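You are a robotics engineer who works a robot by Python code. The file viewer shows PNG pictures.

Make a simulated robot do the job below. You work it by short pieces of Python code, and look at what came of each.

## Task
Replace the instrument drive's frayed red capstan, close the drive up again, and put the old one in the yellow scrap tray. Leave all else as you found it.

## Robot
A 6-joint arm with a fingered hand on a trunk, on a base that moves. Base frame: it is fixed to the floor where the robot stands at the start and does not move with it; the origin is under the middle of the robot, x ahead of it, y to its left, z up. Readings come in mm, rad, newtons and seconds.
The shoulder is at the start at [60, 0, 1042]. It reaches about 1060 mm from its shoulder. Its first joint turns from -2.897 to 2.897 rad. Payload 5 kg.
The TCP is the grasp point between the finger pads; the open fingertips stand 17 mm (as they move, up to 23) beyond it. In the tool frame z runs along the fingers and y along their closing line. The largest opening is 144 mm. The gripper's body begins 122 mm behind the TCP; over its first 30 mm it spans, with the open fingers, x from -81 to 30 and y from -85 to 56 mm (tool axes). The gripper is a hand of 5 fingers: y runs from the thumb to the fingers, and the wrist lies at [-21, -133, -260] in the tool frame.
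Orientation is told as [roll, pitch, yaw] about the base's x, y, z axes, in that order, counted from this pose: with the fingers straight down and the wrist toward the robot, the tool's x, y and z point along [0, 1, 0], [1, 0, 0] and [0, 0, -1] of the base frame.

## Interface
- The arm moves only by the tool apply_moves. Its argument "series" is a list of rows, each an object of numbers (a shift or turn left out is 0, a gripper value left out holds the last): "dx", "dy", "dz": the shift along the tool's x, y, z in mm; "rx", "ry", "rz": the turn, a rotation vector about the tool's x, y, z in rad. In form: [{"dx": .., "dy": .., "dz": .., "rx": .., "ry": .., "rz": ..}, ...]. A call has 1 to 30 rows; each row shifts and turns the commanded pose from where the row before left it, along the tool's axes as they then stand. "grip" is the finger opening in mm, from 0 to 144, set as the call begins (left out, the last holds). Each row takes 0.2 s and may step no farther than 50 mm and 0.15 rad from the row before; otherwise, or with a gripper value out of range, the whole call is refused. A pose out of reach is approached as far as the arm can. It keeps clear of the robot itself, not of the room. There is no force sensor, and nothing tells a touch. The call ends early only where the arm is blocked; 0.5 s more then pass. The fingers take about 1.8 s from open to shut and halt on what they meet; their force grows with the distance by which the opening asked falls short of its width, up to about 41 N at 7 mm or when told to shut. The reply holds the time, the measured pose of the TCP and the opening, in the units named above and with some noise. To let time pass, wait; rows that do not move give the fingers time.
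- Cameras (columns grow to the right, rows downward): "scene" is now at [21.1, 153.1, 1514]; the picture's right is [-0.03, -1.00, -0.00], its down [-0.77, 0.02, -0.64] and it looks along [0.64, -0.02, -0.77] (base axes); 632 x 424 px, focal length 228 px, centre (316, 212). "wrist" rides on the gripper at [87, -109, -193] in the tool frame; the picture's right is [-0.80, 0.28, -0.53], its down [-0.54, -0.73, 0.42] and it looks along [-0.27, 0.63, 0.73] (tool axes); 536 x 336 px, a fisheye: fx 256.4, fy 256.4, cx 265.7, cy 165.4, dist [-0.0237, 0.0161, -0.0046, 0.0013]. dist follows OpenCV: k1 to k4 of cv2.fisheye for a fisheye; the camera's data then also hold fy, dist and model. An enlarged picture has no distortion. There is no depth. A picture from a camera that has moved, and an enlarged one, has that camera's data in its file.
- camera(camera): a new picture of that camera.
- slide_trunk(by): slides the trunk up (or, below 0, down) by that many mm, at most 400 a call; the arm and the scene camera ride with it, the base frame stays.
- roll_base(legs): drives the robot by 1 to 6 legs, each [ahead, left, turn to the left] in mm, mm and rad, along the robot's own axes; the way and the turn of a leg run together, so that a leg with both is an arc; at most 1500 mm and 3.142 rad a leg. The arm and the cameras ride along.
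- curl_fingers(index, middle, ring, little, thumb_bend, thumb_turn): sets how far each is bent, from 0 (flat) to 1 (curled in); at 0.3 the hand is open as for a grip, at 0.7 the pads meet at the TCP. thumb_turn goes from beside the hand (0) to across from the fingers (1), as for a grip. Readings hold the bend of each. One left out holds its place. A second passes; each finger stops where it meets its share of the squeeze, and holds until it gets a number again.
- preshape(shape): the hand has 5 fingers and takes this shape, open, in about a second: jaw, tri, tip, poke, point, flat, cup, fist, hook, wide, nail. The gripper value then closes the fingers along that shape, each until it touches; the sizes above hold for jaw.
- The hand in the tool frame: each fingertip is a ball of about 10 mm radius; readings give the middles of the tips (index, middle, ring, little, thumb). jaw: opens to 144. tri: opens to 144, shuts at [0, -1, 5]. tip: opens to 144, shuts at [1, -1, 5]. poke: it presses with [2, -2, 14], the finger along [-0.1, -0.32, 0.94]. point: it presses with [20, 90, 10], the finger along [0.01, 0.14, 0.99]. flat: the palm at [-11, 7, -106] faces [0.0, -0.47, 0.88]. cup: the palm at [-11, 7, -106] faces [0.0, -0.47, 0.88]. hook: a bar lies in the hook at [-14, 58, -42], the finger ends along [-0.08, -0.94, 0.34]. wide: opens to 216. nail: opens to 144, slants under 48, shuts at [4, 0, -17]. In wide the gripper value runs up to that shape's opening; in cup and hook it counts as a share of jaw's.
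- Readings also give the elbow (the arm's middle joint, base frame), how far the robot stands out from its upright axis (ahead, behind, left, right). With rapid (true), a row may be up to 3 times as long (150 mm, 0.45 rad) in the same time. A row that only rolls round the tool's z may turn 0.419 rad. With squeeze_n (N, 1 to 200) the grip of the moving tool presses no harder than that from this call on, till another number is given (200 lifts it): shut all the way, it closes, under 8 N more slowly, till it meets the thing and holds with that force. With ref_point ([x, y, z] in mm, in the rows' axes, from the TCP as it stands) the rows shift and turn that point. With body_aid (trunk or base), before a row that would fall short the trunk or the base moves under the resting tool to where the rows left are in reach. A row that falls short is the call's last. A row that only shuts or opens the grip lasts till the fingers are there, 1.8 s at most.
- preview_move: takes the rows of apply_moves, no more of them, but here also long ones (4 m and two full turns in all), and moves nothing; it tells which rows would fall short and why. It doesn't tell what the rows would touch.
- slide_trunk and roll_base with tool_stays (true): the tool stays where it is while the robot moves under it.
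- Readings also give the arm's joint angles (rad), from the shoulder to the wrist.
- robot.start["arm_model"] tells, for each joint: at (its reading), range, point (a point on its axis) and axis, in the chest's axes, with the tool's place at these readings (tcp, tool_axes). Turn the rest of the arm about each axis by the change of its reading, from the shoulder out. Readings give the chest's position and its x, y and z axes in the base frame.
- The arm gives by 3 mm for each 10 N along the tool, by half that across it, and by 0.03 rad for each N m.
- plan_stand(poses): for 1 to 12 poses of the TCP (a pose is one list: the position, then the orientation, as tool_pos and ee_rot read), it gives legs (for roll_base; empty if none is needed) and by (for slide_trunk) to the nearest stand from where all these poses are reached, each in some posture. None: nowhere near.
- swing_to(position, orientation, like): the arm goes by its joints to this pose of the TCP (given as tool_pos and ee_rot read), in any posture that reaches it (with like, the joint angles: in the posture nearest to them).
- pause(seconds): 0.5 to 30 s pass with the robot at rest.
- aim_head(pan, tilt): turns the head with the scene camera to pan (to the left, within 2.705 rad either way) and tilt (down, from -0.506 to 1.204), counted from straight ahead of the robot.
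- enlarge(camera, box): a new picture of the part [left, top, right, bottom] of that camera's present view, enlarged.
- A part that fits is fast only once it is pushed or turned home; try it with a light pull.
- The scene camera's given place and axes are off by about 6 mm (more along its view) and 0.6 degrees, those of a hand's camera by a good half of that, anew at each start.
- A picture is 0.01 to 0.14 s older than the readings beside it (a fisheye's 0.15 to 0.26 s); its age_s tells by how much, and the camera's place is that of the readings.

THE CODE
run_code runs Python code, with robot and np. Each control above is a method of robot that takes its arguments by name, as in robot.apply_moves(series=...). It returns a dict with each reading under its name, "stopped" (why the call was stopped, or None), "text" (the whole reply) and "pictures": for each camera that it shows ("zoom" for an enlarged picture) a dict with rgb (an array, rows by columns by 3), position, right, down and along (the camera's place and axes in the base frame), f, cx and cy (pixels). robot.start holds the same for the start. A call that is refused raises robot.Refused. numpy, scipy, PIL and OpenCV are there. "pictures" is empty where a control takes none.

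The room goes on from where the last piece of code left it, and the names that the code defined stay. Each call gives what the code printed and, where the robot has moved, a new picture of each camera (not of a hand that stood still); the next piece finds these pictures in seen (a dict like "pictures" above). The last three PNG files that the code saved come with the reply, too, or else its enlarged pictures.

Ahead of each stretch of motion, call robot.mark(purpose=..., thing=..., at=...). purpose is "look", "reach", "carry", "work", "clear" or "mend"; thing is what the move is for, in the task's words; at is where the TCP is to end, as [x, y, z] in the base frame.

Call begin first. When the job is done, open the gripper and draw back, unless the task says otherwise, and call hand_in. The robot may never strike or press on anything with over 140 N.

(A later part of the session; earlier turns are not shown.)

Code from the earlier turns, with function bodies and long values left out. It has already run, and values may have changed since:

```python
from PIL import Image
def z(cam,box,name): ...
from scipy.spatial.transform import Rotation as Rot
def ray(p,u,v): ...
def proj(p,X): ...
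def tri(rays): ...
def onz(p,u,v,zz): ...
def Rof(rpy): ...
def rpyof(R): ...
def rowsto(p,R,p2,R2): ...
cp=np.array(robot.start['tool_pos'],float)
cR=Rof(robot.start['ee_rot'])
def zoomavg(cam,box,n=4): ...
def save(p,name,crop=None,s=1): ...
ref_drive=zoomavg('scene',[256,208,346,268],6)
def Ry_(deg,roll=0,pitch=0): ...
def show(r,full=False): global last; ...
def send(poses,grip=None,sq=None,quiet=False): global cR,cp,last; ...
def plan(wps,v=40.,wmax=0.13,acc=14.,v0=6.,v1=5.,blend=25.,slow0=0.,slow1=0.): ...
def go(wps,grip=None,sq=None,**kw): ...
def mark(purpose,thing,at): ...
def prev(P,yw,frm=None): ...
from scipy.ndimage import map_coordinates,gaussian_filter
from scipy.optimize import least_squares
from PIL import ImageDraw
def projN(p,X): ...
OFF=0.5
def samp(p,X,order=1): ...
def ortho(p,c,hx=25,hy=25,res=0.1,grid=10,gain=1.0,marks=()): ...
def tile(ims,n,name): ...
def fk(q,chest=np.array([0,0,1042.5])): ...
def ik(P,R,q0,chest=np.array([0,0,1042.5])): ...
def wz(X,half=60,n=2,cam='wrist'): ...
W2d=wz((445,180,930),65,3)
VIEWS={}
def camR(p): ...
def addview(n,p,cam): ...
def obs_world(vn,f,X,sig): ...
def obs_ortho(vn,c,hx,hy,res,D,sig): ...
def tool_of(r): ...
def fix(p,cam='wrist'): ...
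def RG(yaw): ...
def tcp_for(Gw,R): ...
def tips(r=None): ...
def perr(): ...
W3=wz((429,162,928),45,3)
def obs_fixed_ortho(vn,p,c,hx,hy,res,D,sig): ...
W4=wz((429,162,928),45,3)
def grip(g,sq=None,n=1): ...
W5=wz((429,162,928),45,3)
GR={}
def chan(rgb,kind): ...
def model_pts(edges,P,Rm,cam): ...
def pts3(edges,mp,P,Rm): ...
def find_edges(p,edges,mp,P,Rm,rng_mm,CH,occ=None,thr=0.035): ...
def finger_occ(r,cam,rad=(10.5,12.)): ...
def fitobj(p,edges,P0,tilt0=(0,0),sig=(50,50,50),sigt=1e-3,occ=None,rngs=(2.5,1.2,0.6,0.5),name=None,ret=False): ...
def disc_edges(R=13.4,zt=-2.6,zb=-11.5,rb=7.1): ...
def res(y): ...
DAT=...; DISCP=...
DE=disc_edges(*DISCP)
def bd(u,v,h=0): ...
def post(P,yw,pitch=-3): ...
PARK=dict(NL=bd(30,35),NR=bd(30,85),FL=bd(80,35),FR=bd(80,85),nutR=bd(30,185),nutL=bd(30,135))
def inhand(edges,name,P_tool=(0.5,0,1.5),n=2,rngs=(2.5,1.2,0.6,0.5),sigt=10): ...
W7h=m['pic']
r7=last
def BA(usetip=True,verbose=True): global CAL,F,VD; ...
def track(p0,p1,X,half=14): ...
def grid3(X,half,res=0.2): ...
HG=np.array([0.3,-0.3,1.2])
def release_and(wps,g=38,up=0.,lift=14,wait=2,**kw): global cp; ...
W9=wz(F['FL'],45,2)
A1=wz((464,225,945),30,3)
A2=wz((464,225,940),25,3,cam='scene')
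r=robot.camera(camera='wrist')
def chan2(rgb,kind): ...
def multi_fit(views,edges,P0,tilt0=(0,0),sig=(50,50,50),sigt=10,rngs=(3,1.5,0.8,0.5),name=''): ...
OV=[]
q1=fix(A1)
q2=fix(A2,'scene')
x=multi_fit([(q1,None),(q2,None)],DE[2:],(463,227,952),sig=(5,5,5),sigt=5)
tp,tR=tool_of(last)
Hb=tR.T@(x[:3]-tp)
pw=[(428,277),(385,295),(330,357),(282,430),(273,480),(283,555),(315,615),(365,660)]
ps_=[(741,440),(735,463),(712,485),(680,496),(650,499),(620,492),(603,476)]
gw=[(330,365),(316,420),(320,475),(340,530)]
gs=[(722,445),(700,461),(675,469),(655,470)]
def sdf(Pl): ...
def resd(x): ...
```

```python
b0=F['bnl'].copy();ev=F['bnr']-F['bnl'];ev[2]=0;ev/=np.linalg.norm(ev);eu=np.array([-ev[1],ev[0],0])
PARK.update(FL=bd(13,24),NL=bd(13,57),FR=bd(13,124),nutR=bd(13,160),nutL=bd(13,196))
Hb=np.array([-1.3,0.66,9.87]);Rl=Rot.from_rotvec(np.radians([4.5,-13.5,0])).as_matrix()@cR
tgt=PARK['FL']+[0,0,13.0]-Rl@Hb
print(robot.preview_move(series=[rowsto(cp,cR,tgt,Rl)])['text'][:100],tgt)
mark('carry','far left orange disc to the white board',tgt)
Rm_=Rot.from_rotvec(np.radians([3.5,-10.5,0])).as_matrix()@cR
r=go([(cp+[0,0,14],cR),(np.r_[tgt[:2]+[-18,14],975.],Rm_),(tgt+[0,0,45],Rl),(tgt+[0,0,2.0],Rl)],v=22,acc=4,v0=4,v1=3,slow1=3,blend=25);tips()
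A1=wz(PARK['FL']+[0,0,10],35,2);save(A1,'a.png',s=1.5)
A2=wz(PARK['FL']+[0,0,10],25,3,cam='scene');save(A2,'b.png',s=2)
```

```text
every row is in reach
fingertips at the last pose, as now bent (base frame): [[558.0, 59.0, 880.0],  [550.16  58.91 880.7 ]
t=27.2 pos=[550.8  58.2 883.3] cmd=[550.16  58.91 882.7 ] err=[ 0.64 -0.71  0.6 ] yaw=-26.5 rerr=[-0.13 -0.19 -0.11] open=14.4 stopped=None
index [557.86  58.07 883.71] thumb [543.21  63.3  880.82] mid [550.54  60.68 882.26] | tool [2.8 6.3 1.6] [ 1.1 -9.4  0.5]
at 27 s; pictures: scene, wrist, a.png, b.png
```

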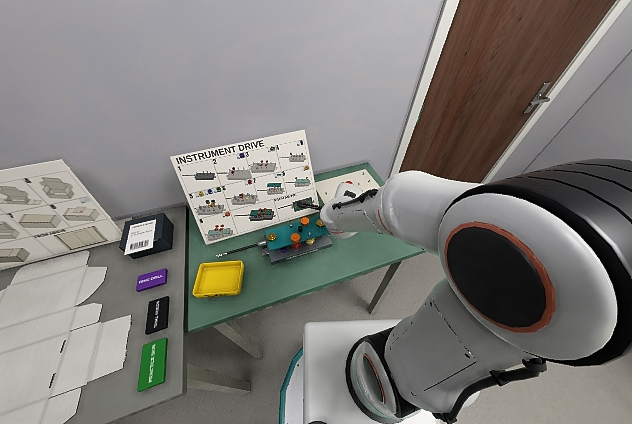

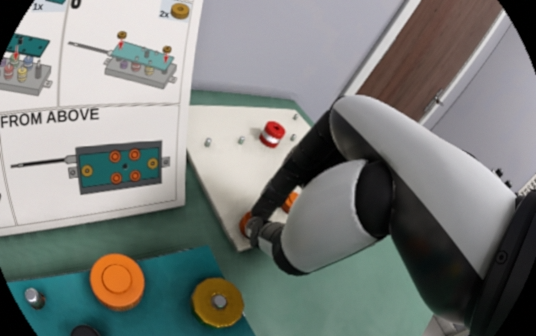

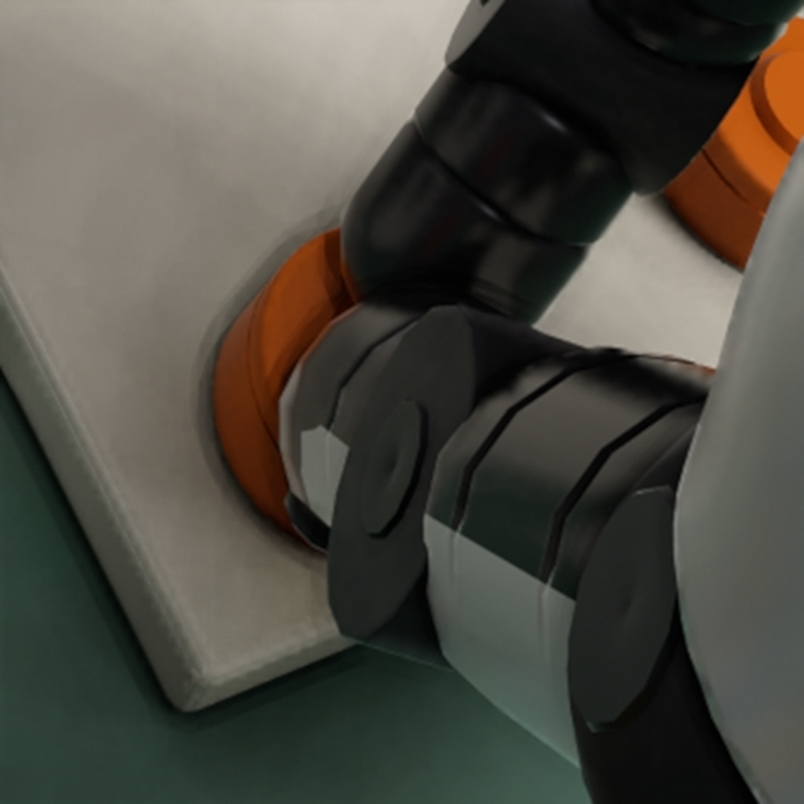

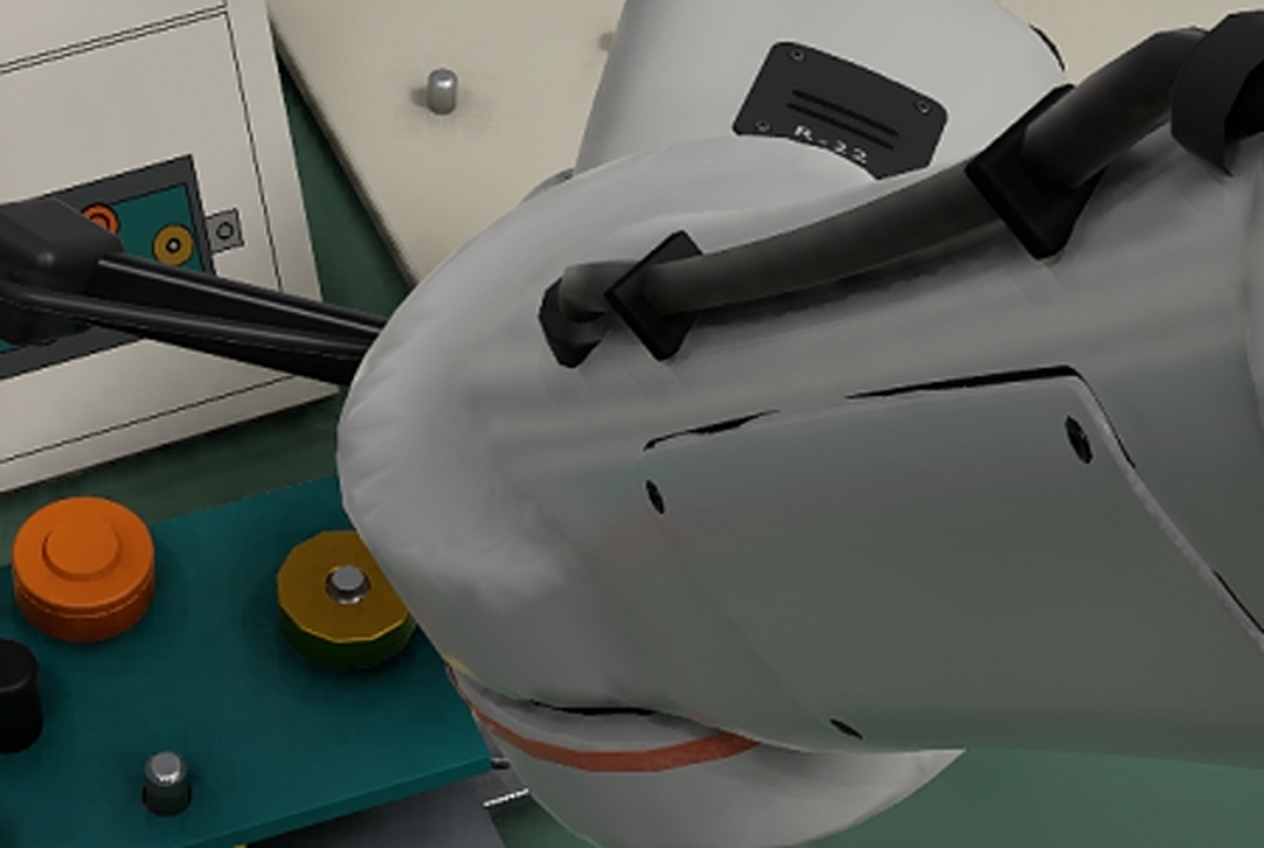

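```python
def chk(ps):
    qq=np.array(last['joint angles']);Q=[qq]
    for p,R in ps:
        qq,e=ik(p,R,qq);Q.append(qq)
    Q=np.array(Q);print('rows',len(ps),'q4max %.2f q6min %.2f maxstep'%(Q[:,3].max(),np.abs(Q[:,5]).min()),np.abs(np.diff(Q,axis=0)).max(0),'end',Q[-1])
send([(cp+[0,0,-1.5],cR),(cp+[0,0,-2.8],cR)])
mark('clear','far left orange disc on the white board',cp+[0,0,40])
release_and([(cp+[-4,3,42],cR)],up=0.8,v1=12)
PIC_FL=wz(PARK['FL']+[0,0,8],45,2);save(PIC_FL,'a.png',s=1.5)
for yw in (45,52,60):
    R=RG(yw);tgt=F['NL']-R@HG
    chk(plan([(np.array([515,95,975.]),Ry_(-5,pitch=-8)),(tgt+[0,0,42],R),(tgt+[0,0,22],R)],v=30,v0=12))
```

```text
t=27.9 pos=[550.4  58.3 883.1] cmd=[550.16  58.91 879.9 ] err=[ 0.24 -0.61  3.2 ] yaw=-26.5 rerr=[-0.13 -0.32 -0.1 ] open=14.2 stopped=None
t=30.1 pos=[547.2  63.  920.5] cmd=[546.16  61.91 921.9 ] err=[ 1.04  1.09 -1.4 ] yaw=-26.5 rerr=[-0.18 -0.29 -0.11] open=38.7 stopped=None
rows 12 q4max 2.52 q6min 0.36 maxstep [0.01 0.05 0.   0.03 0.29 0.07 0.4 ] end [-0.33 -0.36  0.    2.48  0.54  0.54 -1.13]
rows 13 q4max 2.52 q6min 0.35 maxstep [0.01 0.05 0.   0.03 0.31 0.08 0.4 ] end [-0.28 -0.32  0.    2.45  0.62  0.65 -1.39]
rows 14 q4max 2.52 q6min 0.34 maxstep [0.02 0.05 0.   0.03 0.34 0.09 0.42] end [-0.23 -0.27  0.    2.41  0.65  0.78 -1.62]
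at 30 s; pictures: scene, wrist, a.png
```

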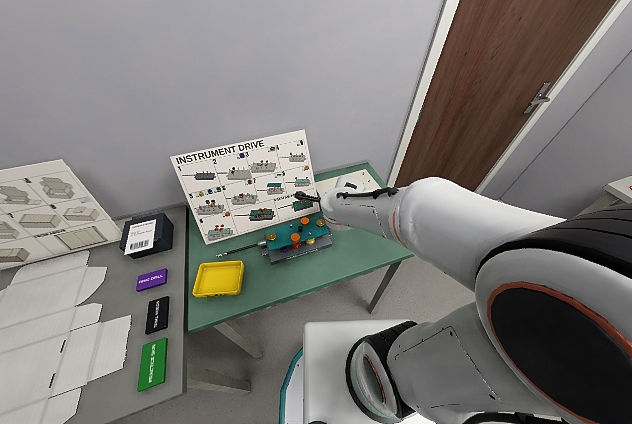

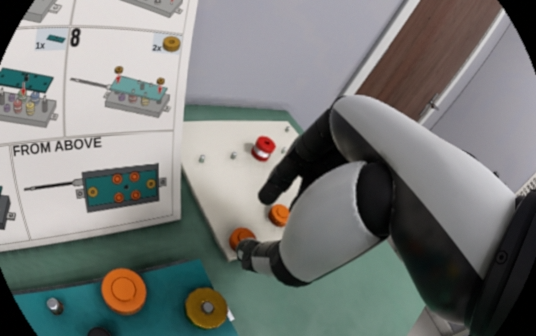

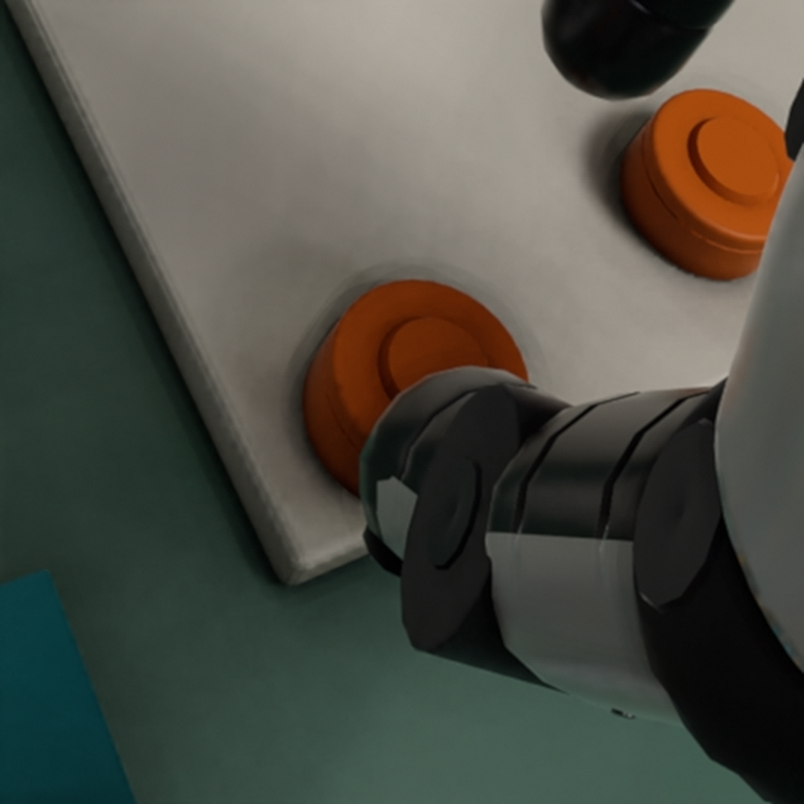

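```python
R=RG(52);tgt=F['NL']-R@HG
mark('reach','near left orange disc',tgt)
r=go([(np.array([525,85,975.]),Ry_(-10,pitch=-9)),(tgt+[0,0,44],R),(tgt+[0,0,24],R)],v=30,v0=12,wmax=0.11,blend=18);tips()
Wa=wz((440,195,925),60,3);Wal=wz(F['postL'],45,3);War=wz(F['postR'],45,3)
ortho(fix(Wa),(440,200,930.2),75,115,0.17,gain=1.5,marks=[(*F[k][:2],7) for k in['NL','FR','knob']]).save('a.png')
tile([ortho(fix(Wal),(*np.round(F['postL'][:2]),931.6),55,55,0.17,gain=1.5,marks=[(*F['postL'][:2],3)]),ortho(fix(War),(*np.round(F['postR'][:2]),931.6),55,55,0.17,gain=1.5,marks=[(*F['postR'][:2],3)])],2,'b.png')
Sa=zoomavg('scene',[256,198,346,258],4);save(Sa,'c.png',s=2);print(np.round(F['postL']),np.round(F['postR']))
```

```text
t=33.5 pos=[414.8 209.6 955. ] cmd=[415.16 209.   955.4 ] err=[-0.36  0.6  -0.4 ] yaw=51.9 rerr=[-0.28 -0.14 -0.16] open=38.8 stopped=None
index [433.36 233.34 951.1 ] thumb [395.94 185.38 948.26] mid [414.65 209.36 949.68] | tool [ 0.1 29.9  5.4] [ -0.1 -31.    5.2]
[418. 284. 932.] [468. 127. 932.]
at 33 s; pictures: scene, wrist, a.png, b.png, c.png
```

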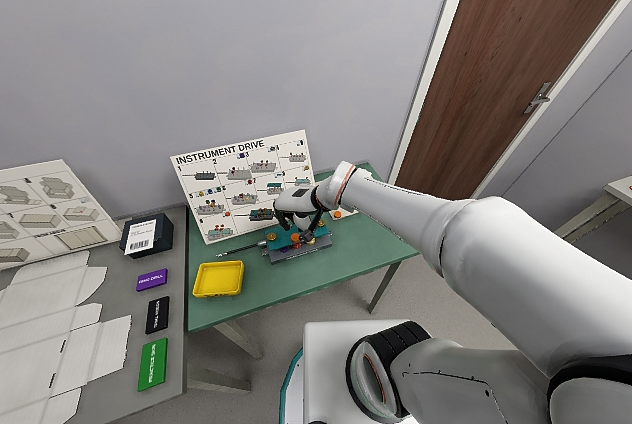

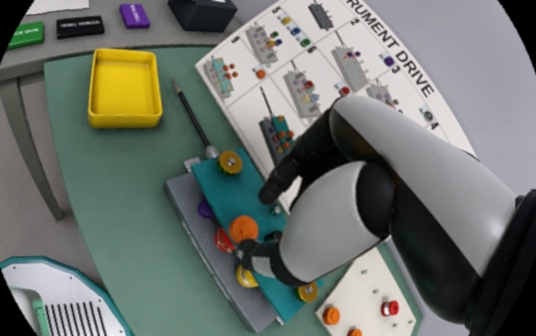

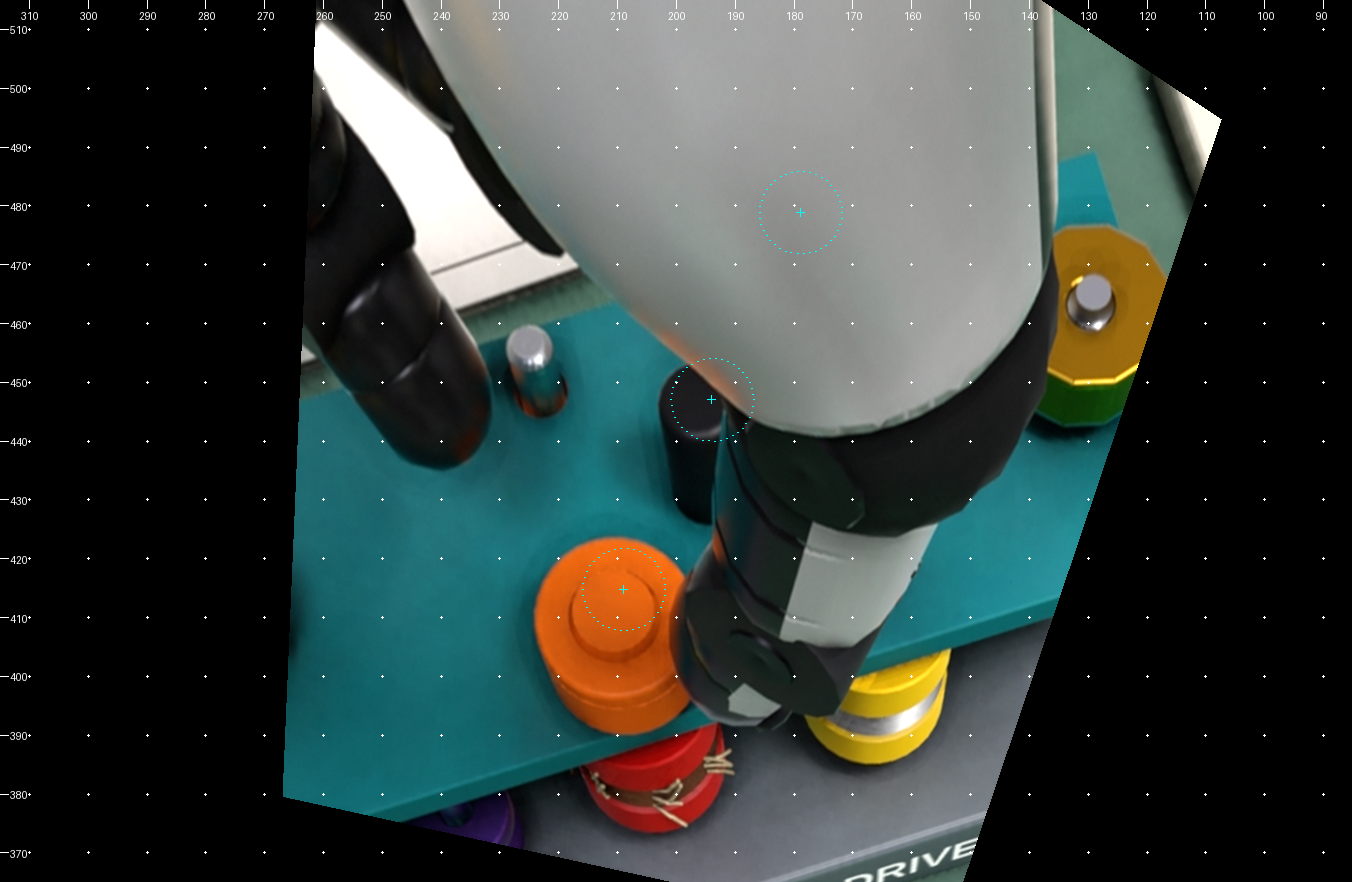

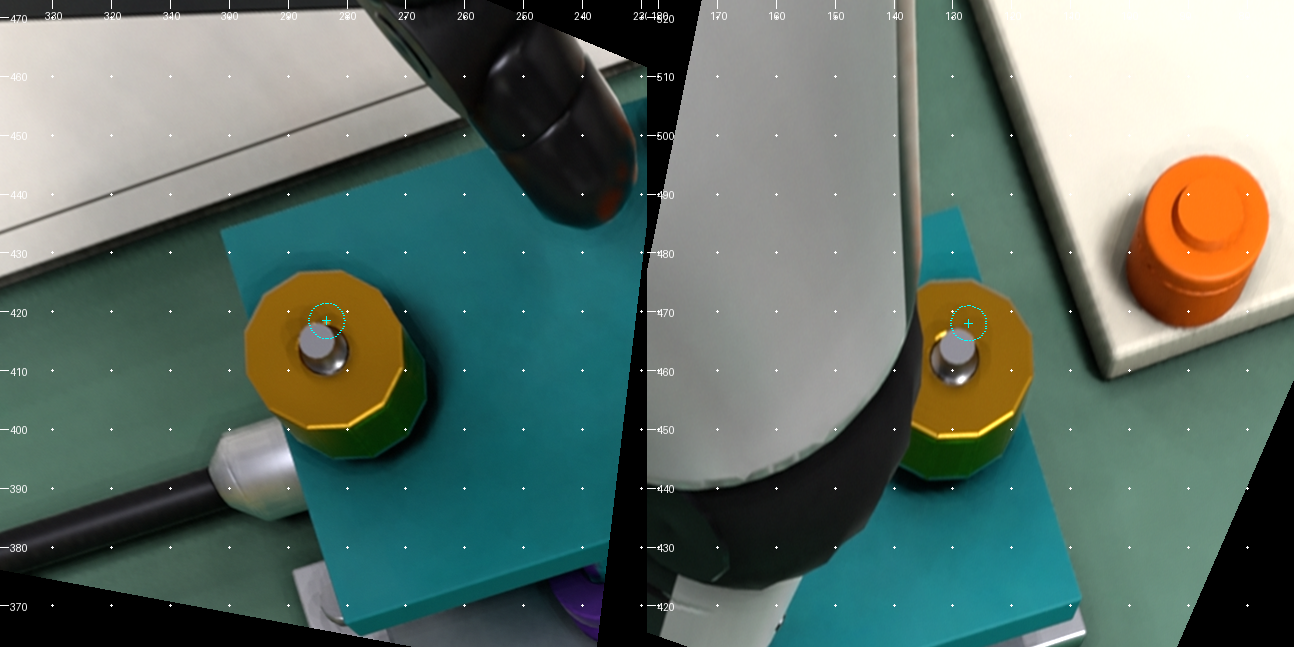

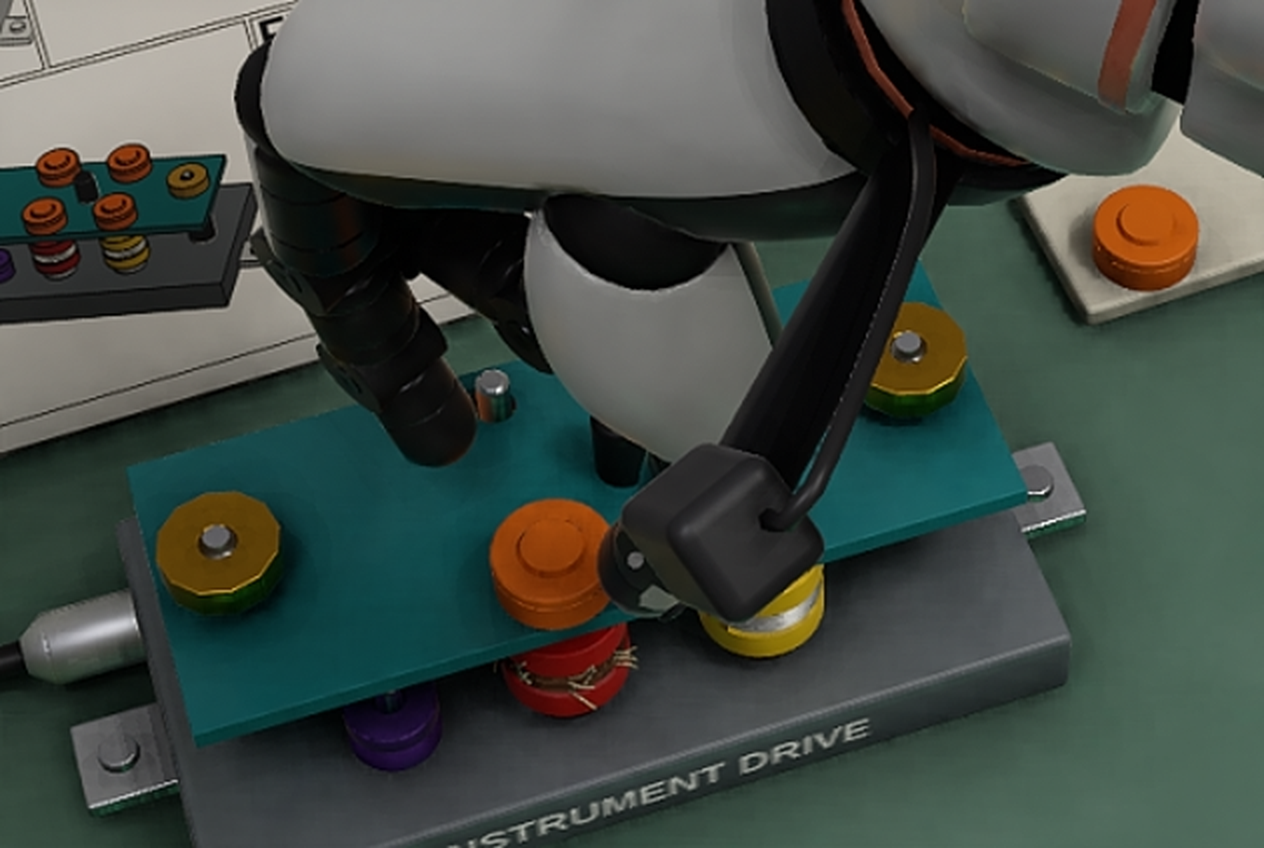

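```python
addview('Wa',Wa,'wrist')
OV=[];q=fix(Wa);x,info=fitobj(q,DE,(411,210.5,930.2),sig=(50,50,.05),occ=finger_occ(last,q['position']));print(x,info)
def obs_fixed(vn,p,f,X,sig):
    q=fix(p,VIEWS[vn]['cam']);o,d=ray(p,*projN(q,X));obs_world(vn,f,o+d*np.linalg.norm(np.array(X)-o),sig)
obs_fixed('Wa',Wa,'NL',x[:3],0.2)
obs_fixed_ortho('Wa',Wa,(440,200,930.2),75,115,0.17,dict(postR=(1093,291),pfr=(1094,152)),0.3)
obs_fixed_ortho('Wa',Wal,(418,284,931.6),55,55,0.17,dict(postL=(317,341),pfl=(221,230),pnl=(355,628)),0.3)
obs_fixed_ortho('Wa',War,(468,127,931.6),55,55,0.17,dict(pnr=(1081-647,598),bnl=(1110-647,364)),0.4)
# the far left grasp view, too
addview('W9',W9,'wrist');q=fix(W9);x,info=fitobj(q,DE,F['FL'],sig=(50,50,.05));obs_fixed('W9',W9,'FL',x[:3],0.2)
BA()
```

```text
[410.98 210.71 930.2   -0.     0.  ] {'n': 127, 'med': np.float64(0.045540847579527456)}
cost 40.94323521691437 n 93
wrist [ 2.15  0.56  3.   -1.72 -3.44  2.35] [1.   0.95 1.45 1.95 1.69 1.81]
scene [  0.39  -0.59 -15.36   2.05  -3.21   0.23] [1.95 2.13 2.37 2.8  2.72 2.62]
S0 [ 0.01 -0.01 -0.09  0.09 -0.14  0.01] world [-0.05 -0.01  0.08]
W0 [ 0.21 -0.63 -0.24  0.63  0.18  1.02] world [0.37 0.24 0.56]
W1 [-0.17  0.15  1.3  -0.42 -0.67 -2.38] world [ 0.54 -0.49 -1.1 ]
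W2 [-0.64 -0.18 -0.8   1.62 -0.64  0.5 ] world [-0.09  0.99  0.31]
W3 [-0.04 -0.25  0.02  0.32 -0.04  0.11] world [0.23 0.05 0.09]
W7 [ 0.58  0.55  0.16 -1.21  0.4   0.27] world [-0.46 -0.67 -0.05]
W4 [-0.5   0.57  0.08 -0.96 -0.77  0.38] world [-0.44  0.18 -0.59]
Wa [ 0.76 -0.1  -0.09 -0.25  1.1   0.03] world [ 0.54 -0.16  0.52]
W9 [ 0.24  0.43 -0.08 -0.63  0.33 -0.09] world [-0.44 -0.23 -0.01]
FL [462.5  224.3  929.81] [0.72 0.7  1.75]
FR [477.1  178.37 929.82] [0.71 0.69 1.75]
NL [412.81 208.52 929.81] [0.69 0.67 1.75]
NR [427.44 162.53 929.83] [0.68 0.67 1.75]
bfl [733.92 146.95 857.27] [1.26 1.01 1.94]
bfr [819.86 -93.52 857.23] [1.46 1.13 1.93]
bnl [530.82  75.38 857.05] [0.8  0.74 1.9 ]
bnr [ 617.36 -165.62  857.18] [1.21 1.04 1.94]
cap [699.37  -0.05 884.43] [1.12 0.92 1.95]
knob [445.19 193.41 934.28] [0.7  0.67 1.79]
p1 [665.97  94.41 867.32] [0.97 0.84 1.91]
p2 [682.8   47.22 867.34] [1.   0.87 1.91]
p4 [716.64 -47.44 867.31] [1.1  0.97 1.91]
p5 [733.4  -94.54 867.32] [1.17 1.03 1.91]
p6 [782.62 -77.08 867.32] [1.28 1.06 1.92]
pfl [447.83 309.52 914.66] [0.83 0.83 1.79]
pfr [506.92 122.89 914.62] [0.74 0.69 1.79]
pnl [375.38 286.33 914.57] [0.77 0.8  1.79]
pnr [434.82 100.19 914.62] [0.7  0.68 1.79]
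postL [416.54 283.2  931.38] [0.75 0.76 1.77]
postR [466.24 126.73 931.36] [0.7  0.66 1.77]
[('W1', 'bfl', np.float64(2.4)), ('Wa', 'pnl', np.float64(3.2))]
at 33 s; pictures: none, as the robot has not moved
```

```python
def refine_edges(p,U,Nn,sc):
    """move each edge point to where the colour is half way between inside and outside"""
    s=np.linspace(-1,1,25)*max(0.75*sc,3.0);out=U.copy();ok=np.ones(len(U),bool)
    img=p['rgb'].astype(float)
    for i in range(len(U)):
        t=np.array([-Nn[i,1],Nn[i,0]]);uv=U[i]+s[:,None]*Nn[i]-OFF
        pr=np.mean([np.stack([map_coordinates(img[...,k],[uv[:,1]+d*t[1],uv[:,0]+d*t[0]],order=1) for k in range(3)],-1) for d in(-1.5,0,1.5)],0)
        a,b=pr[:3].mean(0),pr[-3:].mean(0);d=b-a
        if d@d<60: ok[i]=False;continue
        w=np.clip((pr-a)@d/(d@d),0,1);out[i]=U[i]+Nn[i]*(s[0]+np.trapezoid(1-w,s))
    return out,ok
_fe=find_edges
def find_edges(p,edges,mp,P,Rm,rng_mm,CH,occ=None,thr=0.035):
    E,sc=_fe(p,edges,mp,P,Rm,max(rng_mm,0.8),CH,occ,thr)
    if not E: return E,sc
    U=np.array([e[1] for e in E]);Nn=np.array([e[2] for e in E]);U2,ok=refine_edges(p,U,Nn,sc)
    return [(e[0],(u if edges[mp[e[0]][0]][3] not in('lum','dark') and k else e[1]),e[2]) for e,u,k in zip(E,U2,ok)],sc
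b0=F['bnl'].copy();ev=F['bnr']-F['bnl'];ev[2]=0;ev/=np.linalg.norm(ev);eu=np.array([-ev[1],ev[0],0])
def res(y):
    ed=disc_edges(*y[:4]);out=[]
    for k,(q,x,(m2,U,Nn,sc)) in enumerate(DAT):
        P=np.r_[y[4+2*k:6+2*k],x[2]];out+=list(np.sum((projN(q,pts3(ed,m2,P,np.eye(3))[0])-U)*Nn,1)/sc/0.1)
    return out
for it in range(2):
    OV=[];DAT=[]
    for nm,p,fs in [('W2',W2d,['FR','FL','NR','NL']),('W3',W3,['NR']),('W4',W4,['NR']),('W9',W9,['FL']),('Wa',Wa,['NL']),('S',ref_drive,['NL','FR'])]:
        for f in fs:
            q=fix(p,'scene' if nm=='S' else 'wrist');x,info,dat=fitobj(q,disc_edges(*DISCP),F[f],sig=(50,50,0.05),name=nm+f,ret=True,rngs=(2.5,1.2,.8));DAT.append((q,x,dat))
    s=least_squares(res,np.r_[DISCP,np.ravel([d[1][:2] for d in DAT])],loss='cauchy');print(s.x[:4],np.median(np.abs(s.fun))*0.1);DISCP=s.x[:4]
DE=disc_edges(*DISCP);OV=[]
for nm,p,r_,P in [('NR grip',W5,GR['NR']['r'],F['NR']),('FL grip',GR['FL']['m']['pic'],GR['FL']['r'],F['FL']),('NR board',W7h,r7,(588,5,875))]:
    q=fix(p);x,info=fitobj(q,DE,P,sigt=10,occ=finger_occ(r_,q['position']),name=nm);tp,tR=tool_of(r_);print(nm,x,info,'in tool',tR.T@(x[:3]-tp),'tips',r_['fingertips'][0],r_['fingertips'][4])
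for nm,p,P,cam in [('FL parked',Sa,PARK['FL']+[0,0,12],'scene'),('FL parked',War,PARK['FL']+[0,0,12],'wrist'),('NR parked',PIC_FL,PARK['NR']+[0,0,12],'wrist')]:
    x,info=fitobj(fix(p,cam),DE,P,name=nm,rngs=(5,2.5,1.2,.8));print(nm,x,info,(x[:3]-b0)@eu,(x[:3]-b0)@ev,x[2]-b0[2])
tile(OV,3,'a.png')
```

```text
[ 13.94  -1.95 -12.94   6.98] 0.042274504997813794
[ 13.94  -1.95 -12.95   6.98] 0.042085804965712896
NR grip [428.37 161.11 930.24  -0.1   -0.18] {'n': 111, 'med': np.float64(0.03194100571717276)} in tool [-0.98 -1.46  0.37] tips [3.3, 19.1, 6.1] [0.6, -23.8, 4.1]
FL grip [461.69 222.96 929.68  -0.06  -0.01] {'n': 106, 'med': np.float64(0.03859301420992217)} in tool [-4.5  -0.71  3.39] tips [1.7, 20.7, 5.5] [0.2, -22.1, 3.8]
NR board [587.8    4.78 874.91  -0.38   0.15] {'n': 111, 'med': np.float64(0.058042368555282914)} in tool [-0.47 -1.52  1.61] tips [0.2, 18.9, 4.9] [-0.8, -23.8, 3.2]
FL parked [553.55  57.98 867.36   0.     0.  ] {'n': 130, 'med': np.float64(0.06207736005515419)} 15.514595382592834 24.057539871240095 10.310655602745442
FL parked [550.28  58.64 870.67  -0.    -0.  ] {'n': 123, 'med': np.float64(0.05218113190450279)} 12.658544017048165 22.337164122111602 13.624503071094296
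NR parked [582.49  10.   878.08  -0.    -0.  ] {'n': 25, 'med': np.float64(0.20408382651745874)} 26.539629191400145 78.99339215810039 21.02872208757219
at 33 s; pictures: a.png
```

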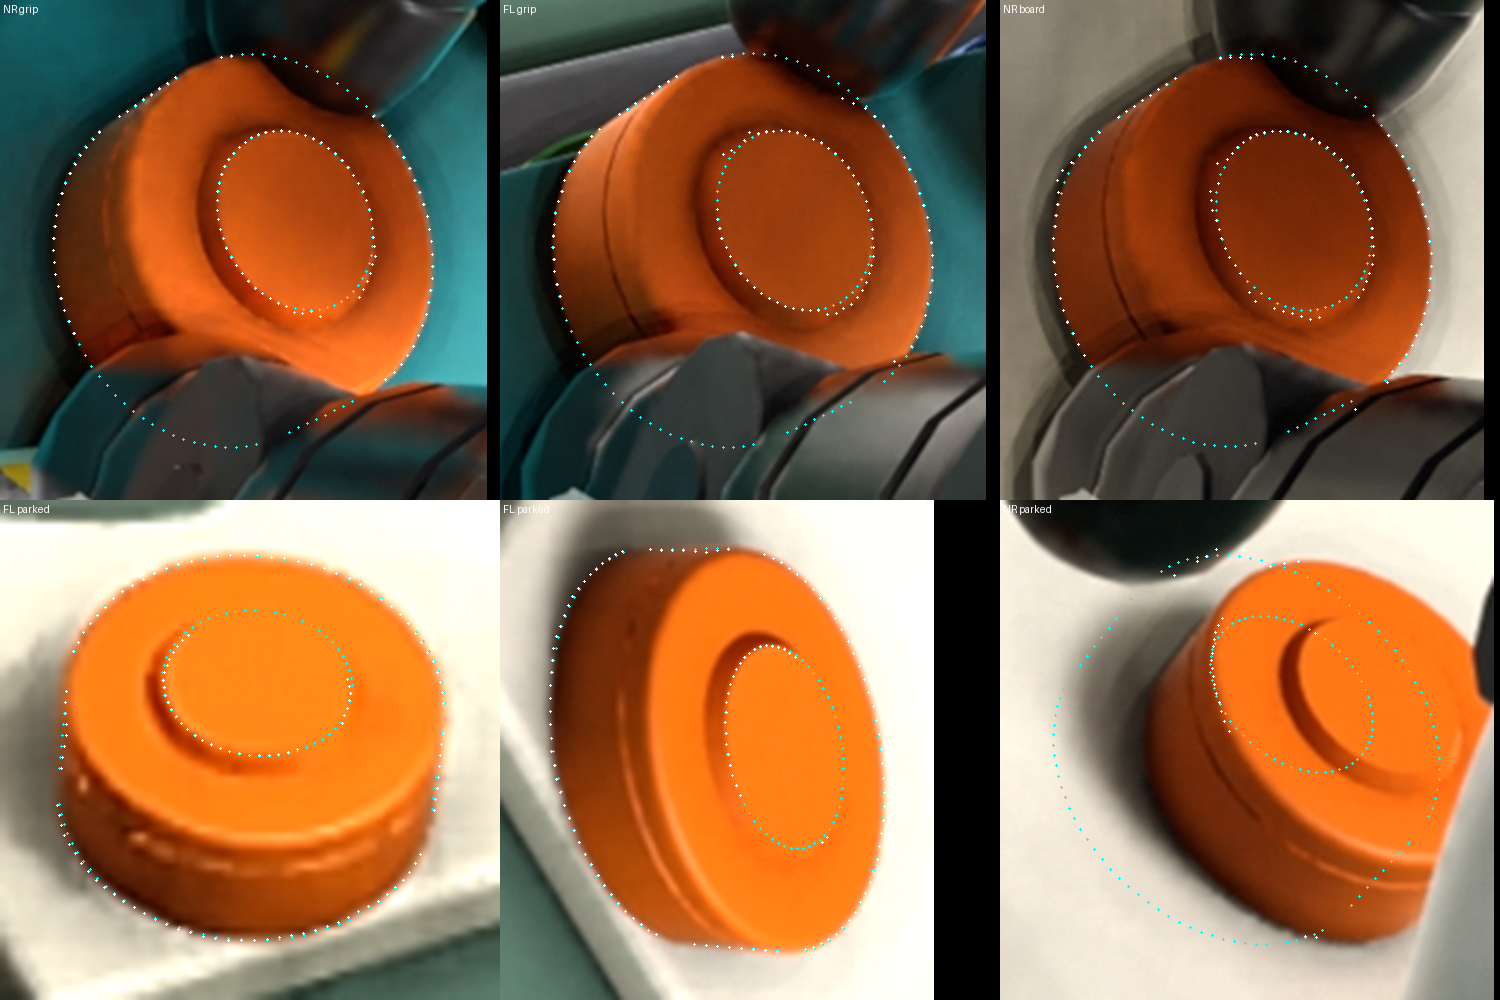

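```python
HG=np.array([0.3,-1.5,1.2])
R=RG(52);tgt=F['NL']-R@HG
r=go([(tgt-np.array([-0.3,0.4,-0.4]),R)],v=10,acc=4,v0=6,v1=3);tips()
OV=[];m=inhand(DE,'NL open',HG,sigt=1e-3);save(m['pic'],'a.png',s=1.5);tile(OV,1,'b.png')
```

```text
t=34.7 pos=[414.7 209.7 929.1] cmd=[414.23 209.07 931.49] err=[ 0.47  0.63 -2.39] yaw=51.9 rerr=[-0.28 -0.14 -0.16] open=38.8 stopped=None
index [433.26 233.44 925.2 ] thumb [395.84 185.48 922.36] mid [414.55 209.46 923.78] | tool [ 0.1 29.9  5.4] [ -0.1 -31.    5.2]
NL open world [414.65 206.56 928.75  -0.     0.  ] tool [-1.9  -2.52  0.23] {'n': 141, 'med': np.float64(0.03212149347896542)}
at 35 s; pictures: scene, wrist, a.png, b.png
```

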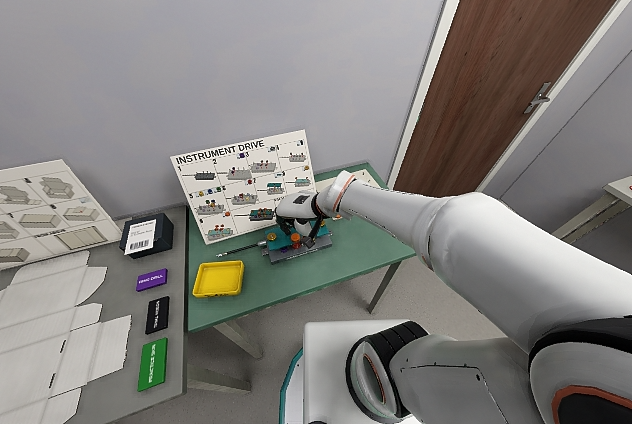

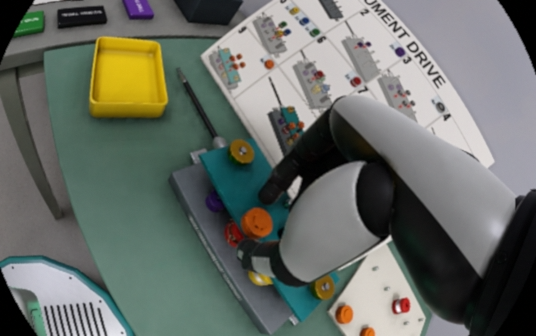

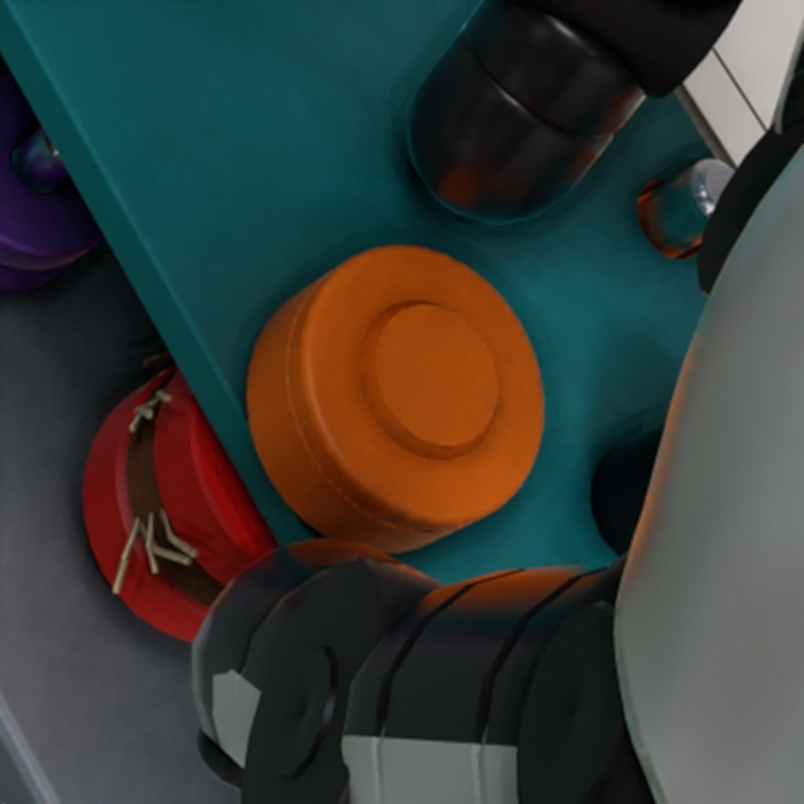

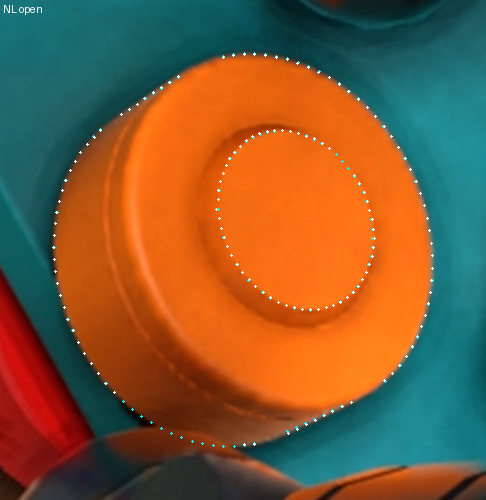

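```python
def nudge(dw):
    n=int(max(1,np.ceil(np.linalg.norm(dw)/3)))
    return send([(cp+np.array(dw)*(k+1)/n,cR) for k in range(n)])
HG=np.array([0.3,-1.5,0.7])
nudge(cR@(m['h']-HG));tips()
OV=[];m=inhand(DE,'NL open',HG,sigt=1e-3)
```

```text
t=35.2 pos=[415.2 208.  930.8] cmd=[415.32 206.9  931.9 ] err=[-0.12  1.1  -1.1 ] yaw=51.9 rerr=[-0.28 -0.14 -0.16] open=38.8 stopped=None
index [433.76 231.74 926.9 ] thumb [396.34 183.78 924.06] mid [415.05 207.76 925.48] | tool [ 0.1 29.9  5.4] [ -0.1 -31.    5.2]
NL open world [415.43 204.78 930.02  -0.     0.  ] tool [-2.17 -2.42  0.67] {'n': 143, 'med': np.float64(0.03249065045886168)}
at 35 s; pictures: scene, wrist, 215_zoom.png, 216_zoom.png
```

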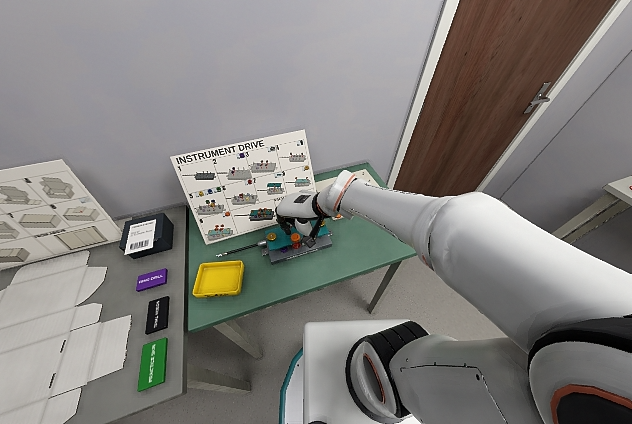

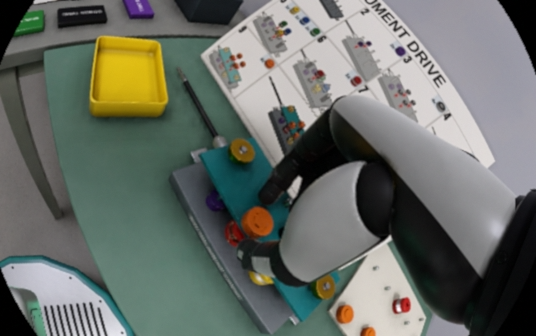

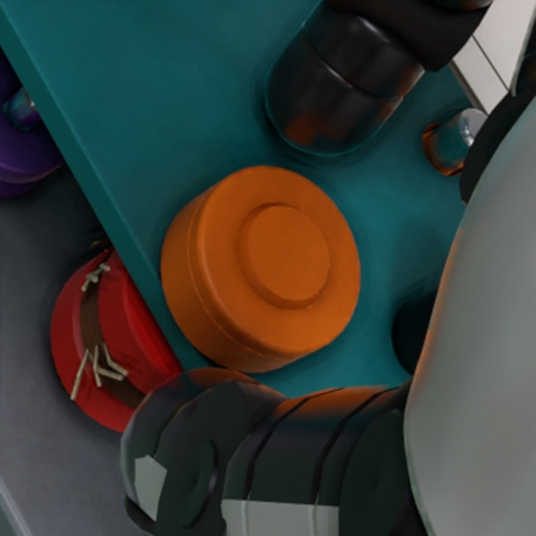

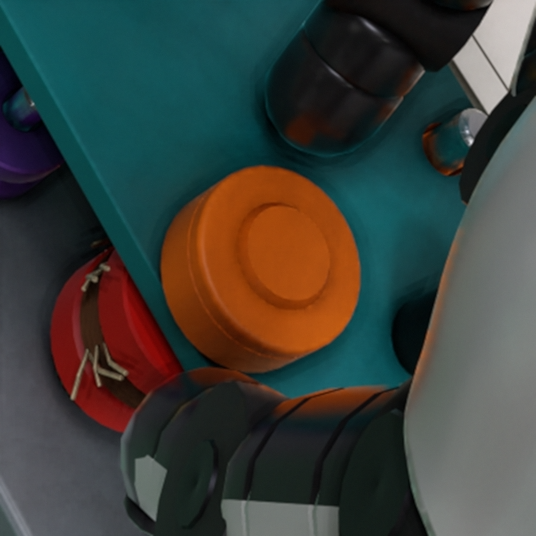

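```python
r=robot.pause(seconds=0.5);show(r);tips()
OV=[];m=inhand(DE,'NL open',HG,sigt=1e-3);tile(OV,1,'b.png')
```

```text
t=35.7 pos=[415.2 208.  930.8] cmd=[415.32 206.9  931.9 ] err=[-0.12  1.1  -1.1 ] yaw=51.9 rerr=[-0.28 -0.14 -0.16] open=38.8 stopped=None
index [433.76 231.74 926.9 ] thumb [396.34 183.78 924.06] mid [415.05 207.76 925.48] | tool [ 0.1 29.9  5.4] [ -0.1 -31.    5.2]
NL open world [414.32 206.01 929.58  -0.     0.  ] tool [-0.53 -2.17  1.11] {'n': 142, 'med': np.float64(0.029712069809706886)}
at 36 s; pictures: scene, wrist, b.png
```

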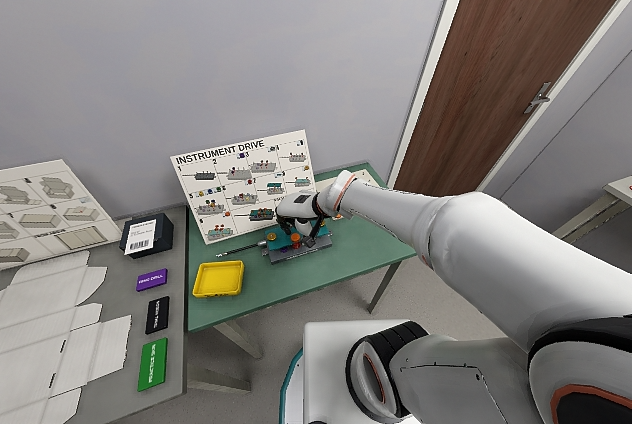

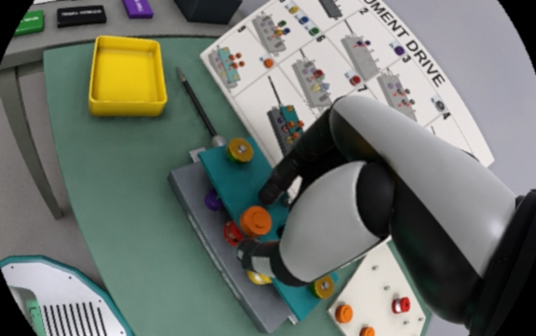

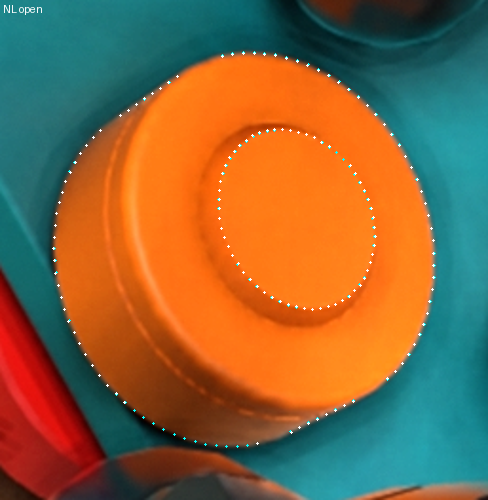

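```python
HG=np.array([-0.2,-1.8,1.0])
Wb=wz((440,195,925),60,3);Wbl=wz(F['postL'],45,3);Wbr=wz(F['postR'],45,3);Wb_m=m
def go(wps,grip=None,sq=None,settle=0,**kw):
    ps=plan(wps,**kw);ps=ps+[ps[-1]]*settle
    assert len(ps)<=30,len(ps)
    return send(ps,grip,sq)
def nudge(dw,settle=2):
    n=int(max(1,np.ceil(np.linalg.norm(dw)/3)))
    return send([(cp+np.array(dw)*(k+1)/n,cR) for k in range(n)]+[(cp+np.array(dw),cR)]*settle)
mark('work','pull the near left orange disc off its shaft',cp+[0,0,30])
grip(0,25)
OV=[];m=inhand(DE,'NL gripped',HG);GR['NL']=dict(cp=cp.copy(),cR=cR.copy(),m=m,r=last)
if abs(m['h'][0]+0.2)<2:
    r=go([(cp+[0,0,30],cR)],v=9,acc=4,v0=2.5,v1=7,slow0=8);tips()
    m=inhand(DE,'NL up',HG);save(m['pic'],'b.png',s=1.5)
tile(OV,2,'c.png')
```

```text
t=37.2 pos=[415.6 207.8 930.5] cmd=[415.32 206.9  931.9 ] err=[ 0.28  0.9  -1.4 ] yaw=51.9 rerr=[-0.28 -0.14 -0.16] open=21.3 stopped=None
index [427.54 224.09 925.3 ] thumb [402.08 190.23 925.39] mid [414.81 207.16 925.34] | tool [ 0.7 19.9  6.2] [ -0.2 -22.4   4. ]
NL gripped world [414.13 206.06 929.63  -0.29   0.13] tool [ 0.09 -2.32  0.75] {'n': 112, 'med': np.float64(0.026406547962993566)}
t=39.0 pos=[414.2 207.9 960. ] cmd=[415.32 206.9  961.9 ] err=[-1.12  1.   -1.9 ] yaw=51.9 rerr=[-0.15 -0.25 -0.16] open=20.5 stopped=None
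index [423.89 226.34 955.16] thumb [400.07 191.83 955.06] mid [411.98 209.08 955.11] | tool [ 3.8 20.2  5.9] [  1.2 -21.6   3.8]
NL up world [412.29 207.19 959.77  -0.34   1.14] tool [ 1.06 -1.74  0.13] {'n': 103, 'med': np.float64(0.023410856485225624)}
at 39 s; pictures: scene, wrist, b.png, c.png
```

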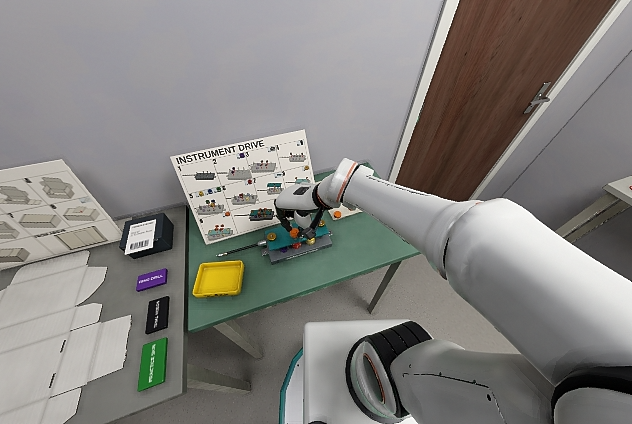

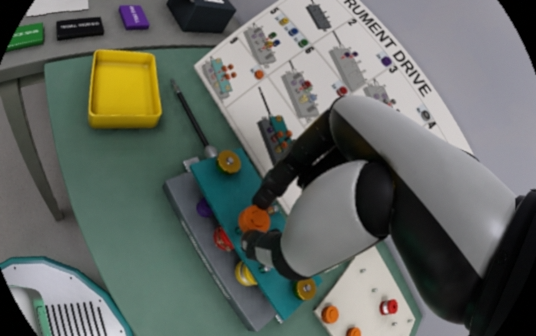

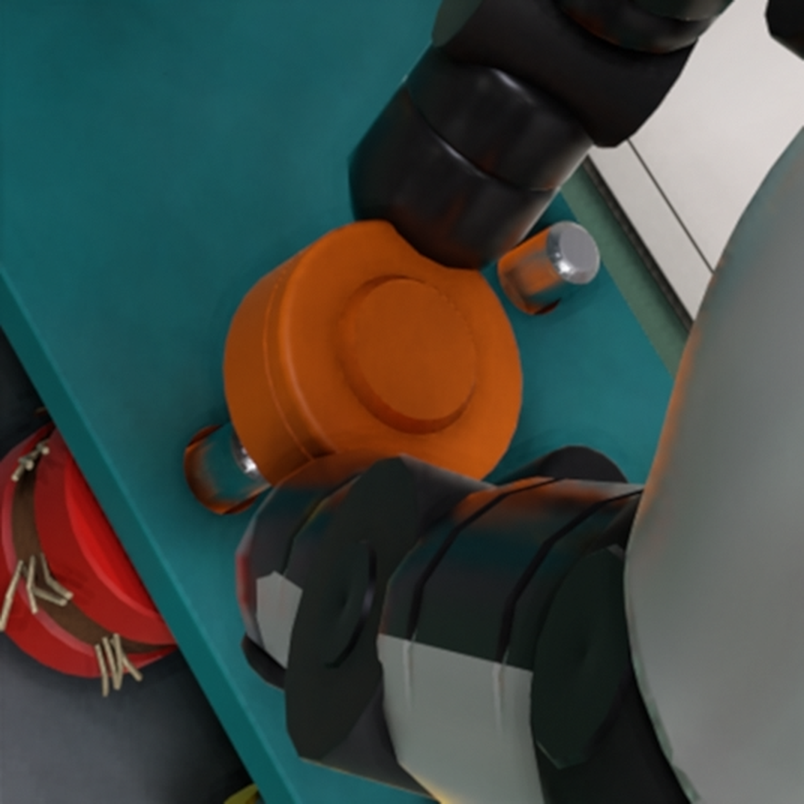

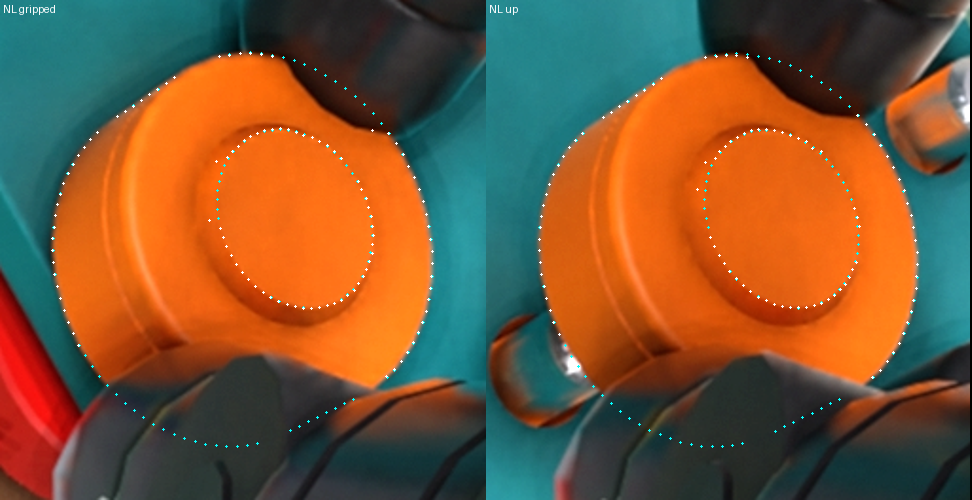

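```python
ortho(fix(Wb),(440,200,930),75,115,0.17,gain=1.5).save('a.png')
tile([ortho(fix(Wbl),(418,284,931.4),55,55,0.17,gain=1.5),ortho(fix(Wbr),(468,127,931.4),55,55,0.17,gain=1.5)],2,'b.png')
ortho(fix(W5),(440,160,930),50,50,0.12,gain=1.6).save('c.png')
```

```text
at 39 s; pictures: a.png, b.png, c.png
```

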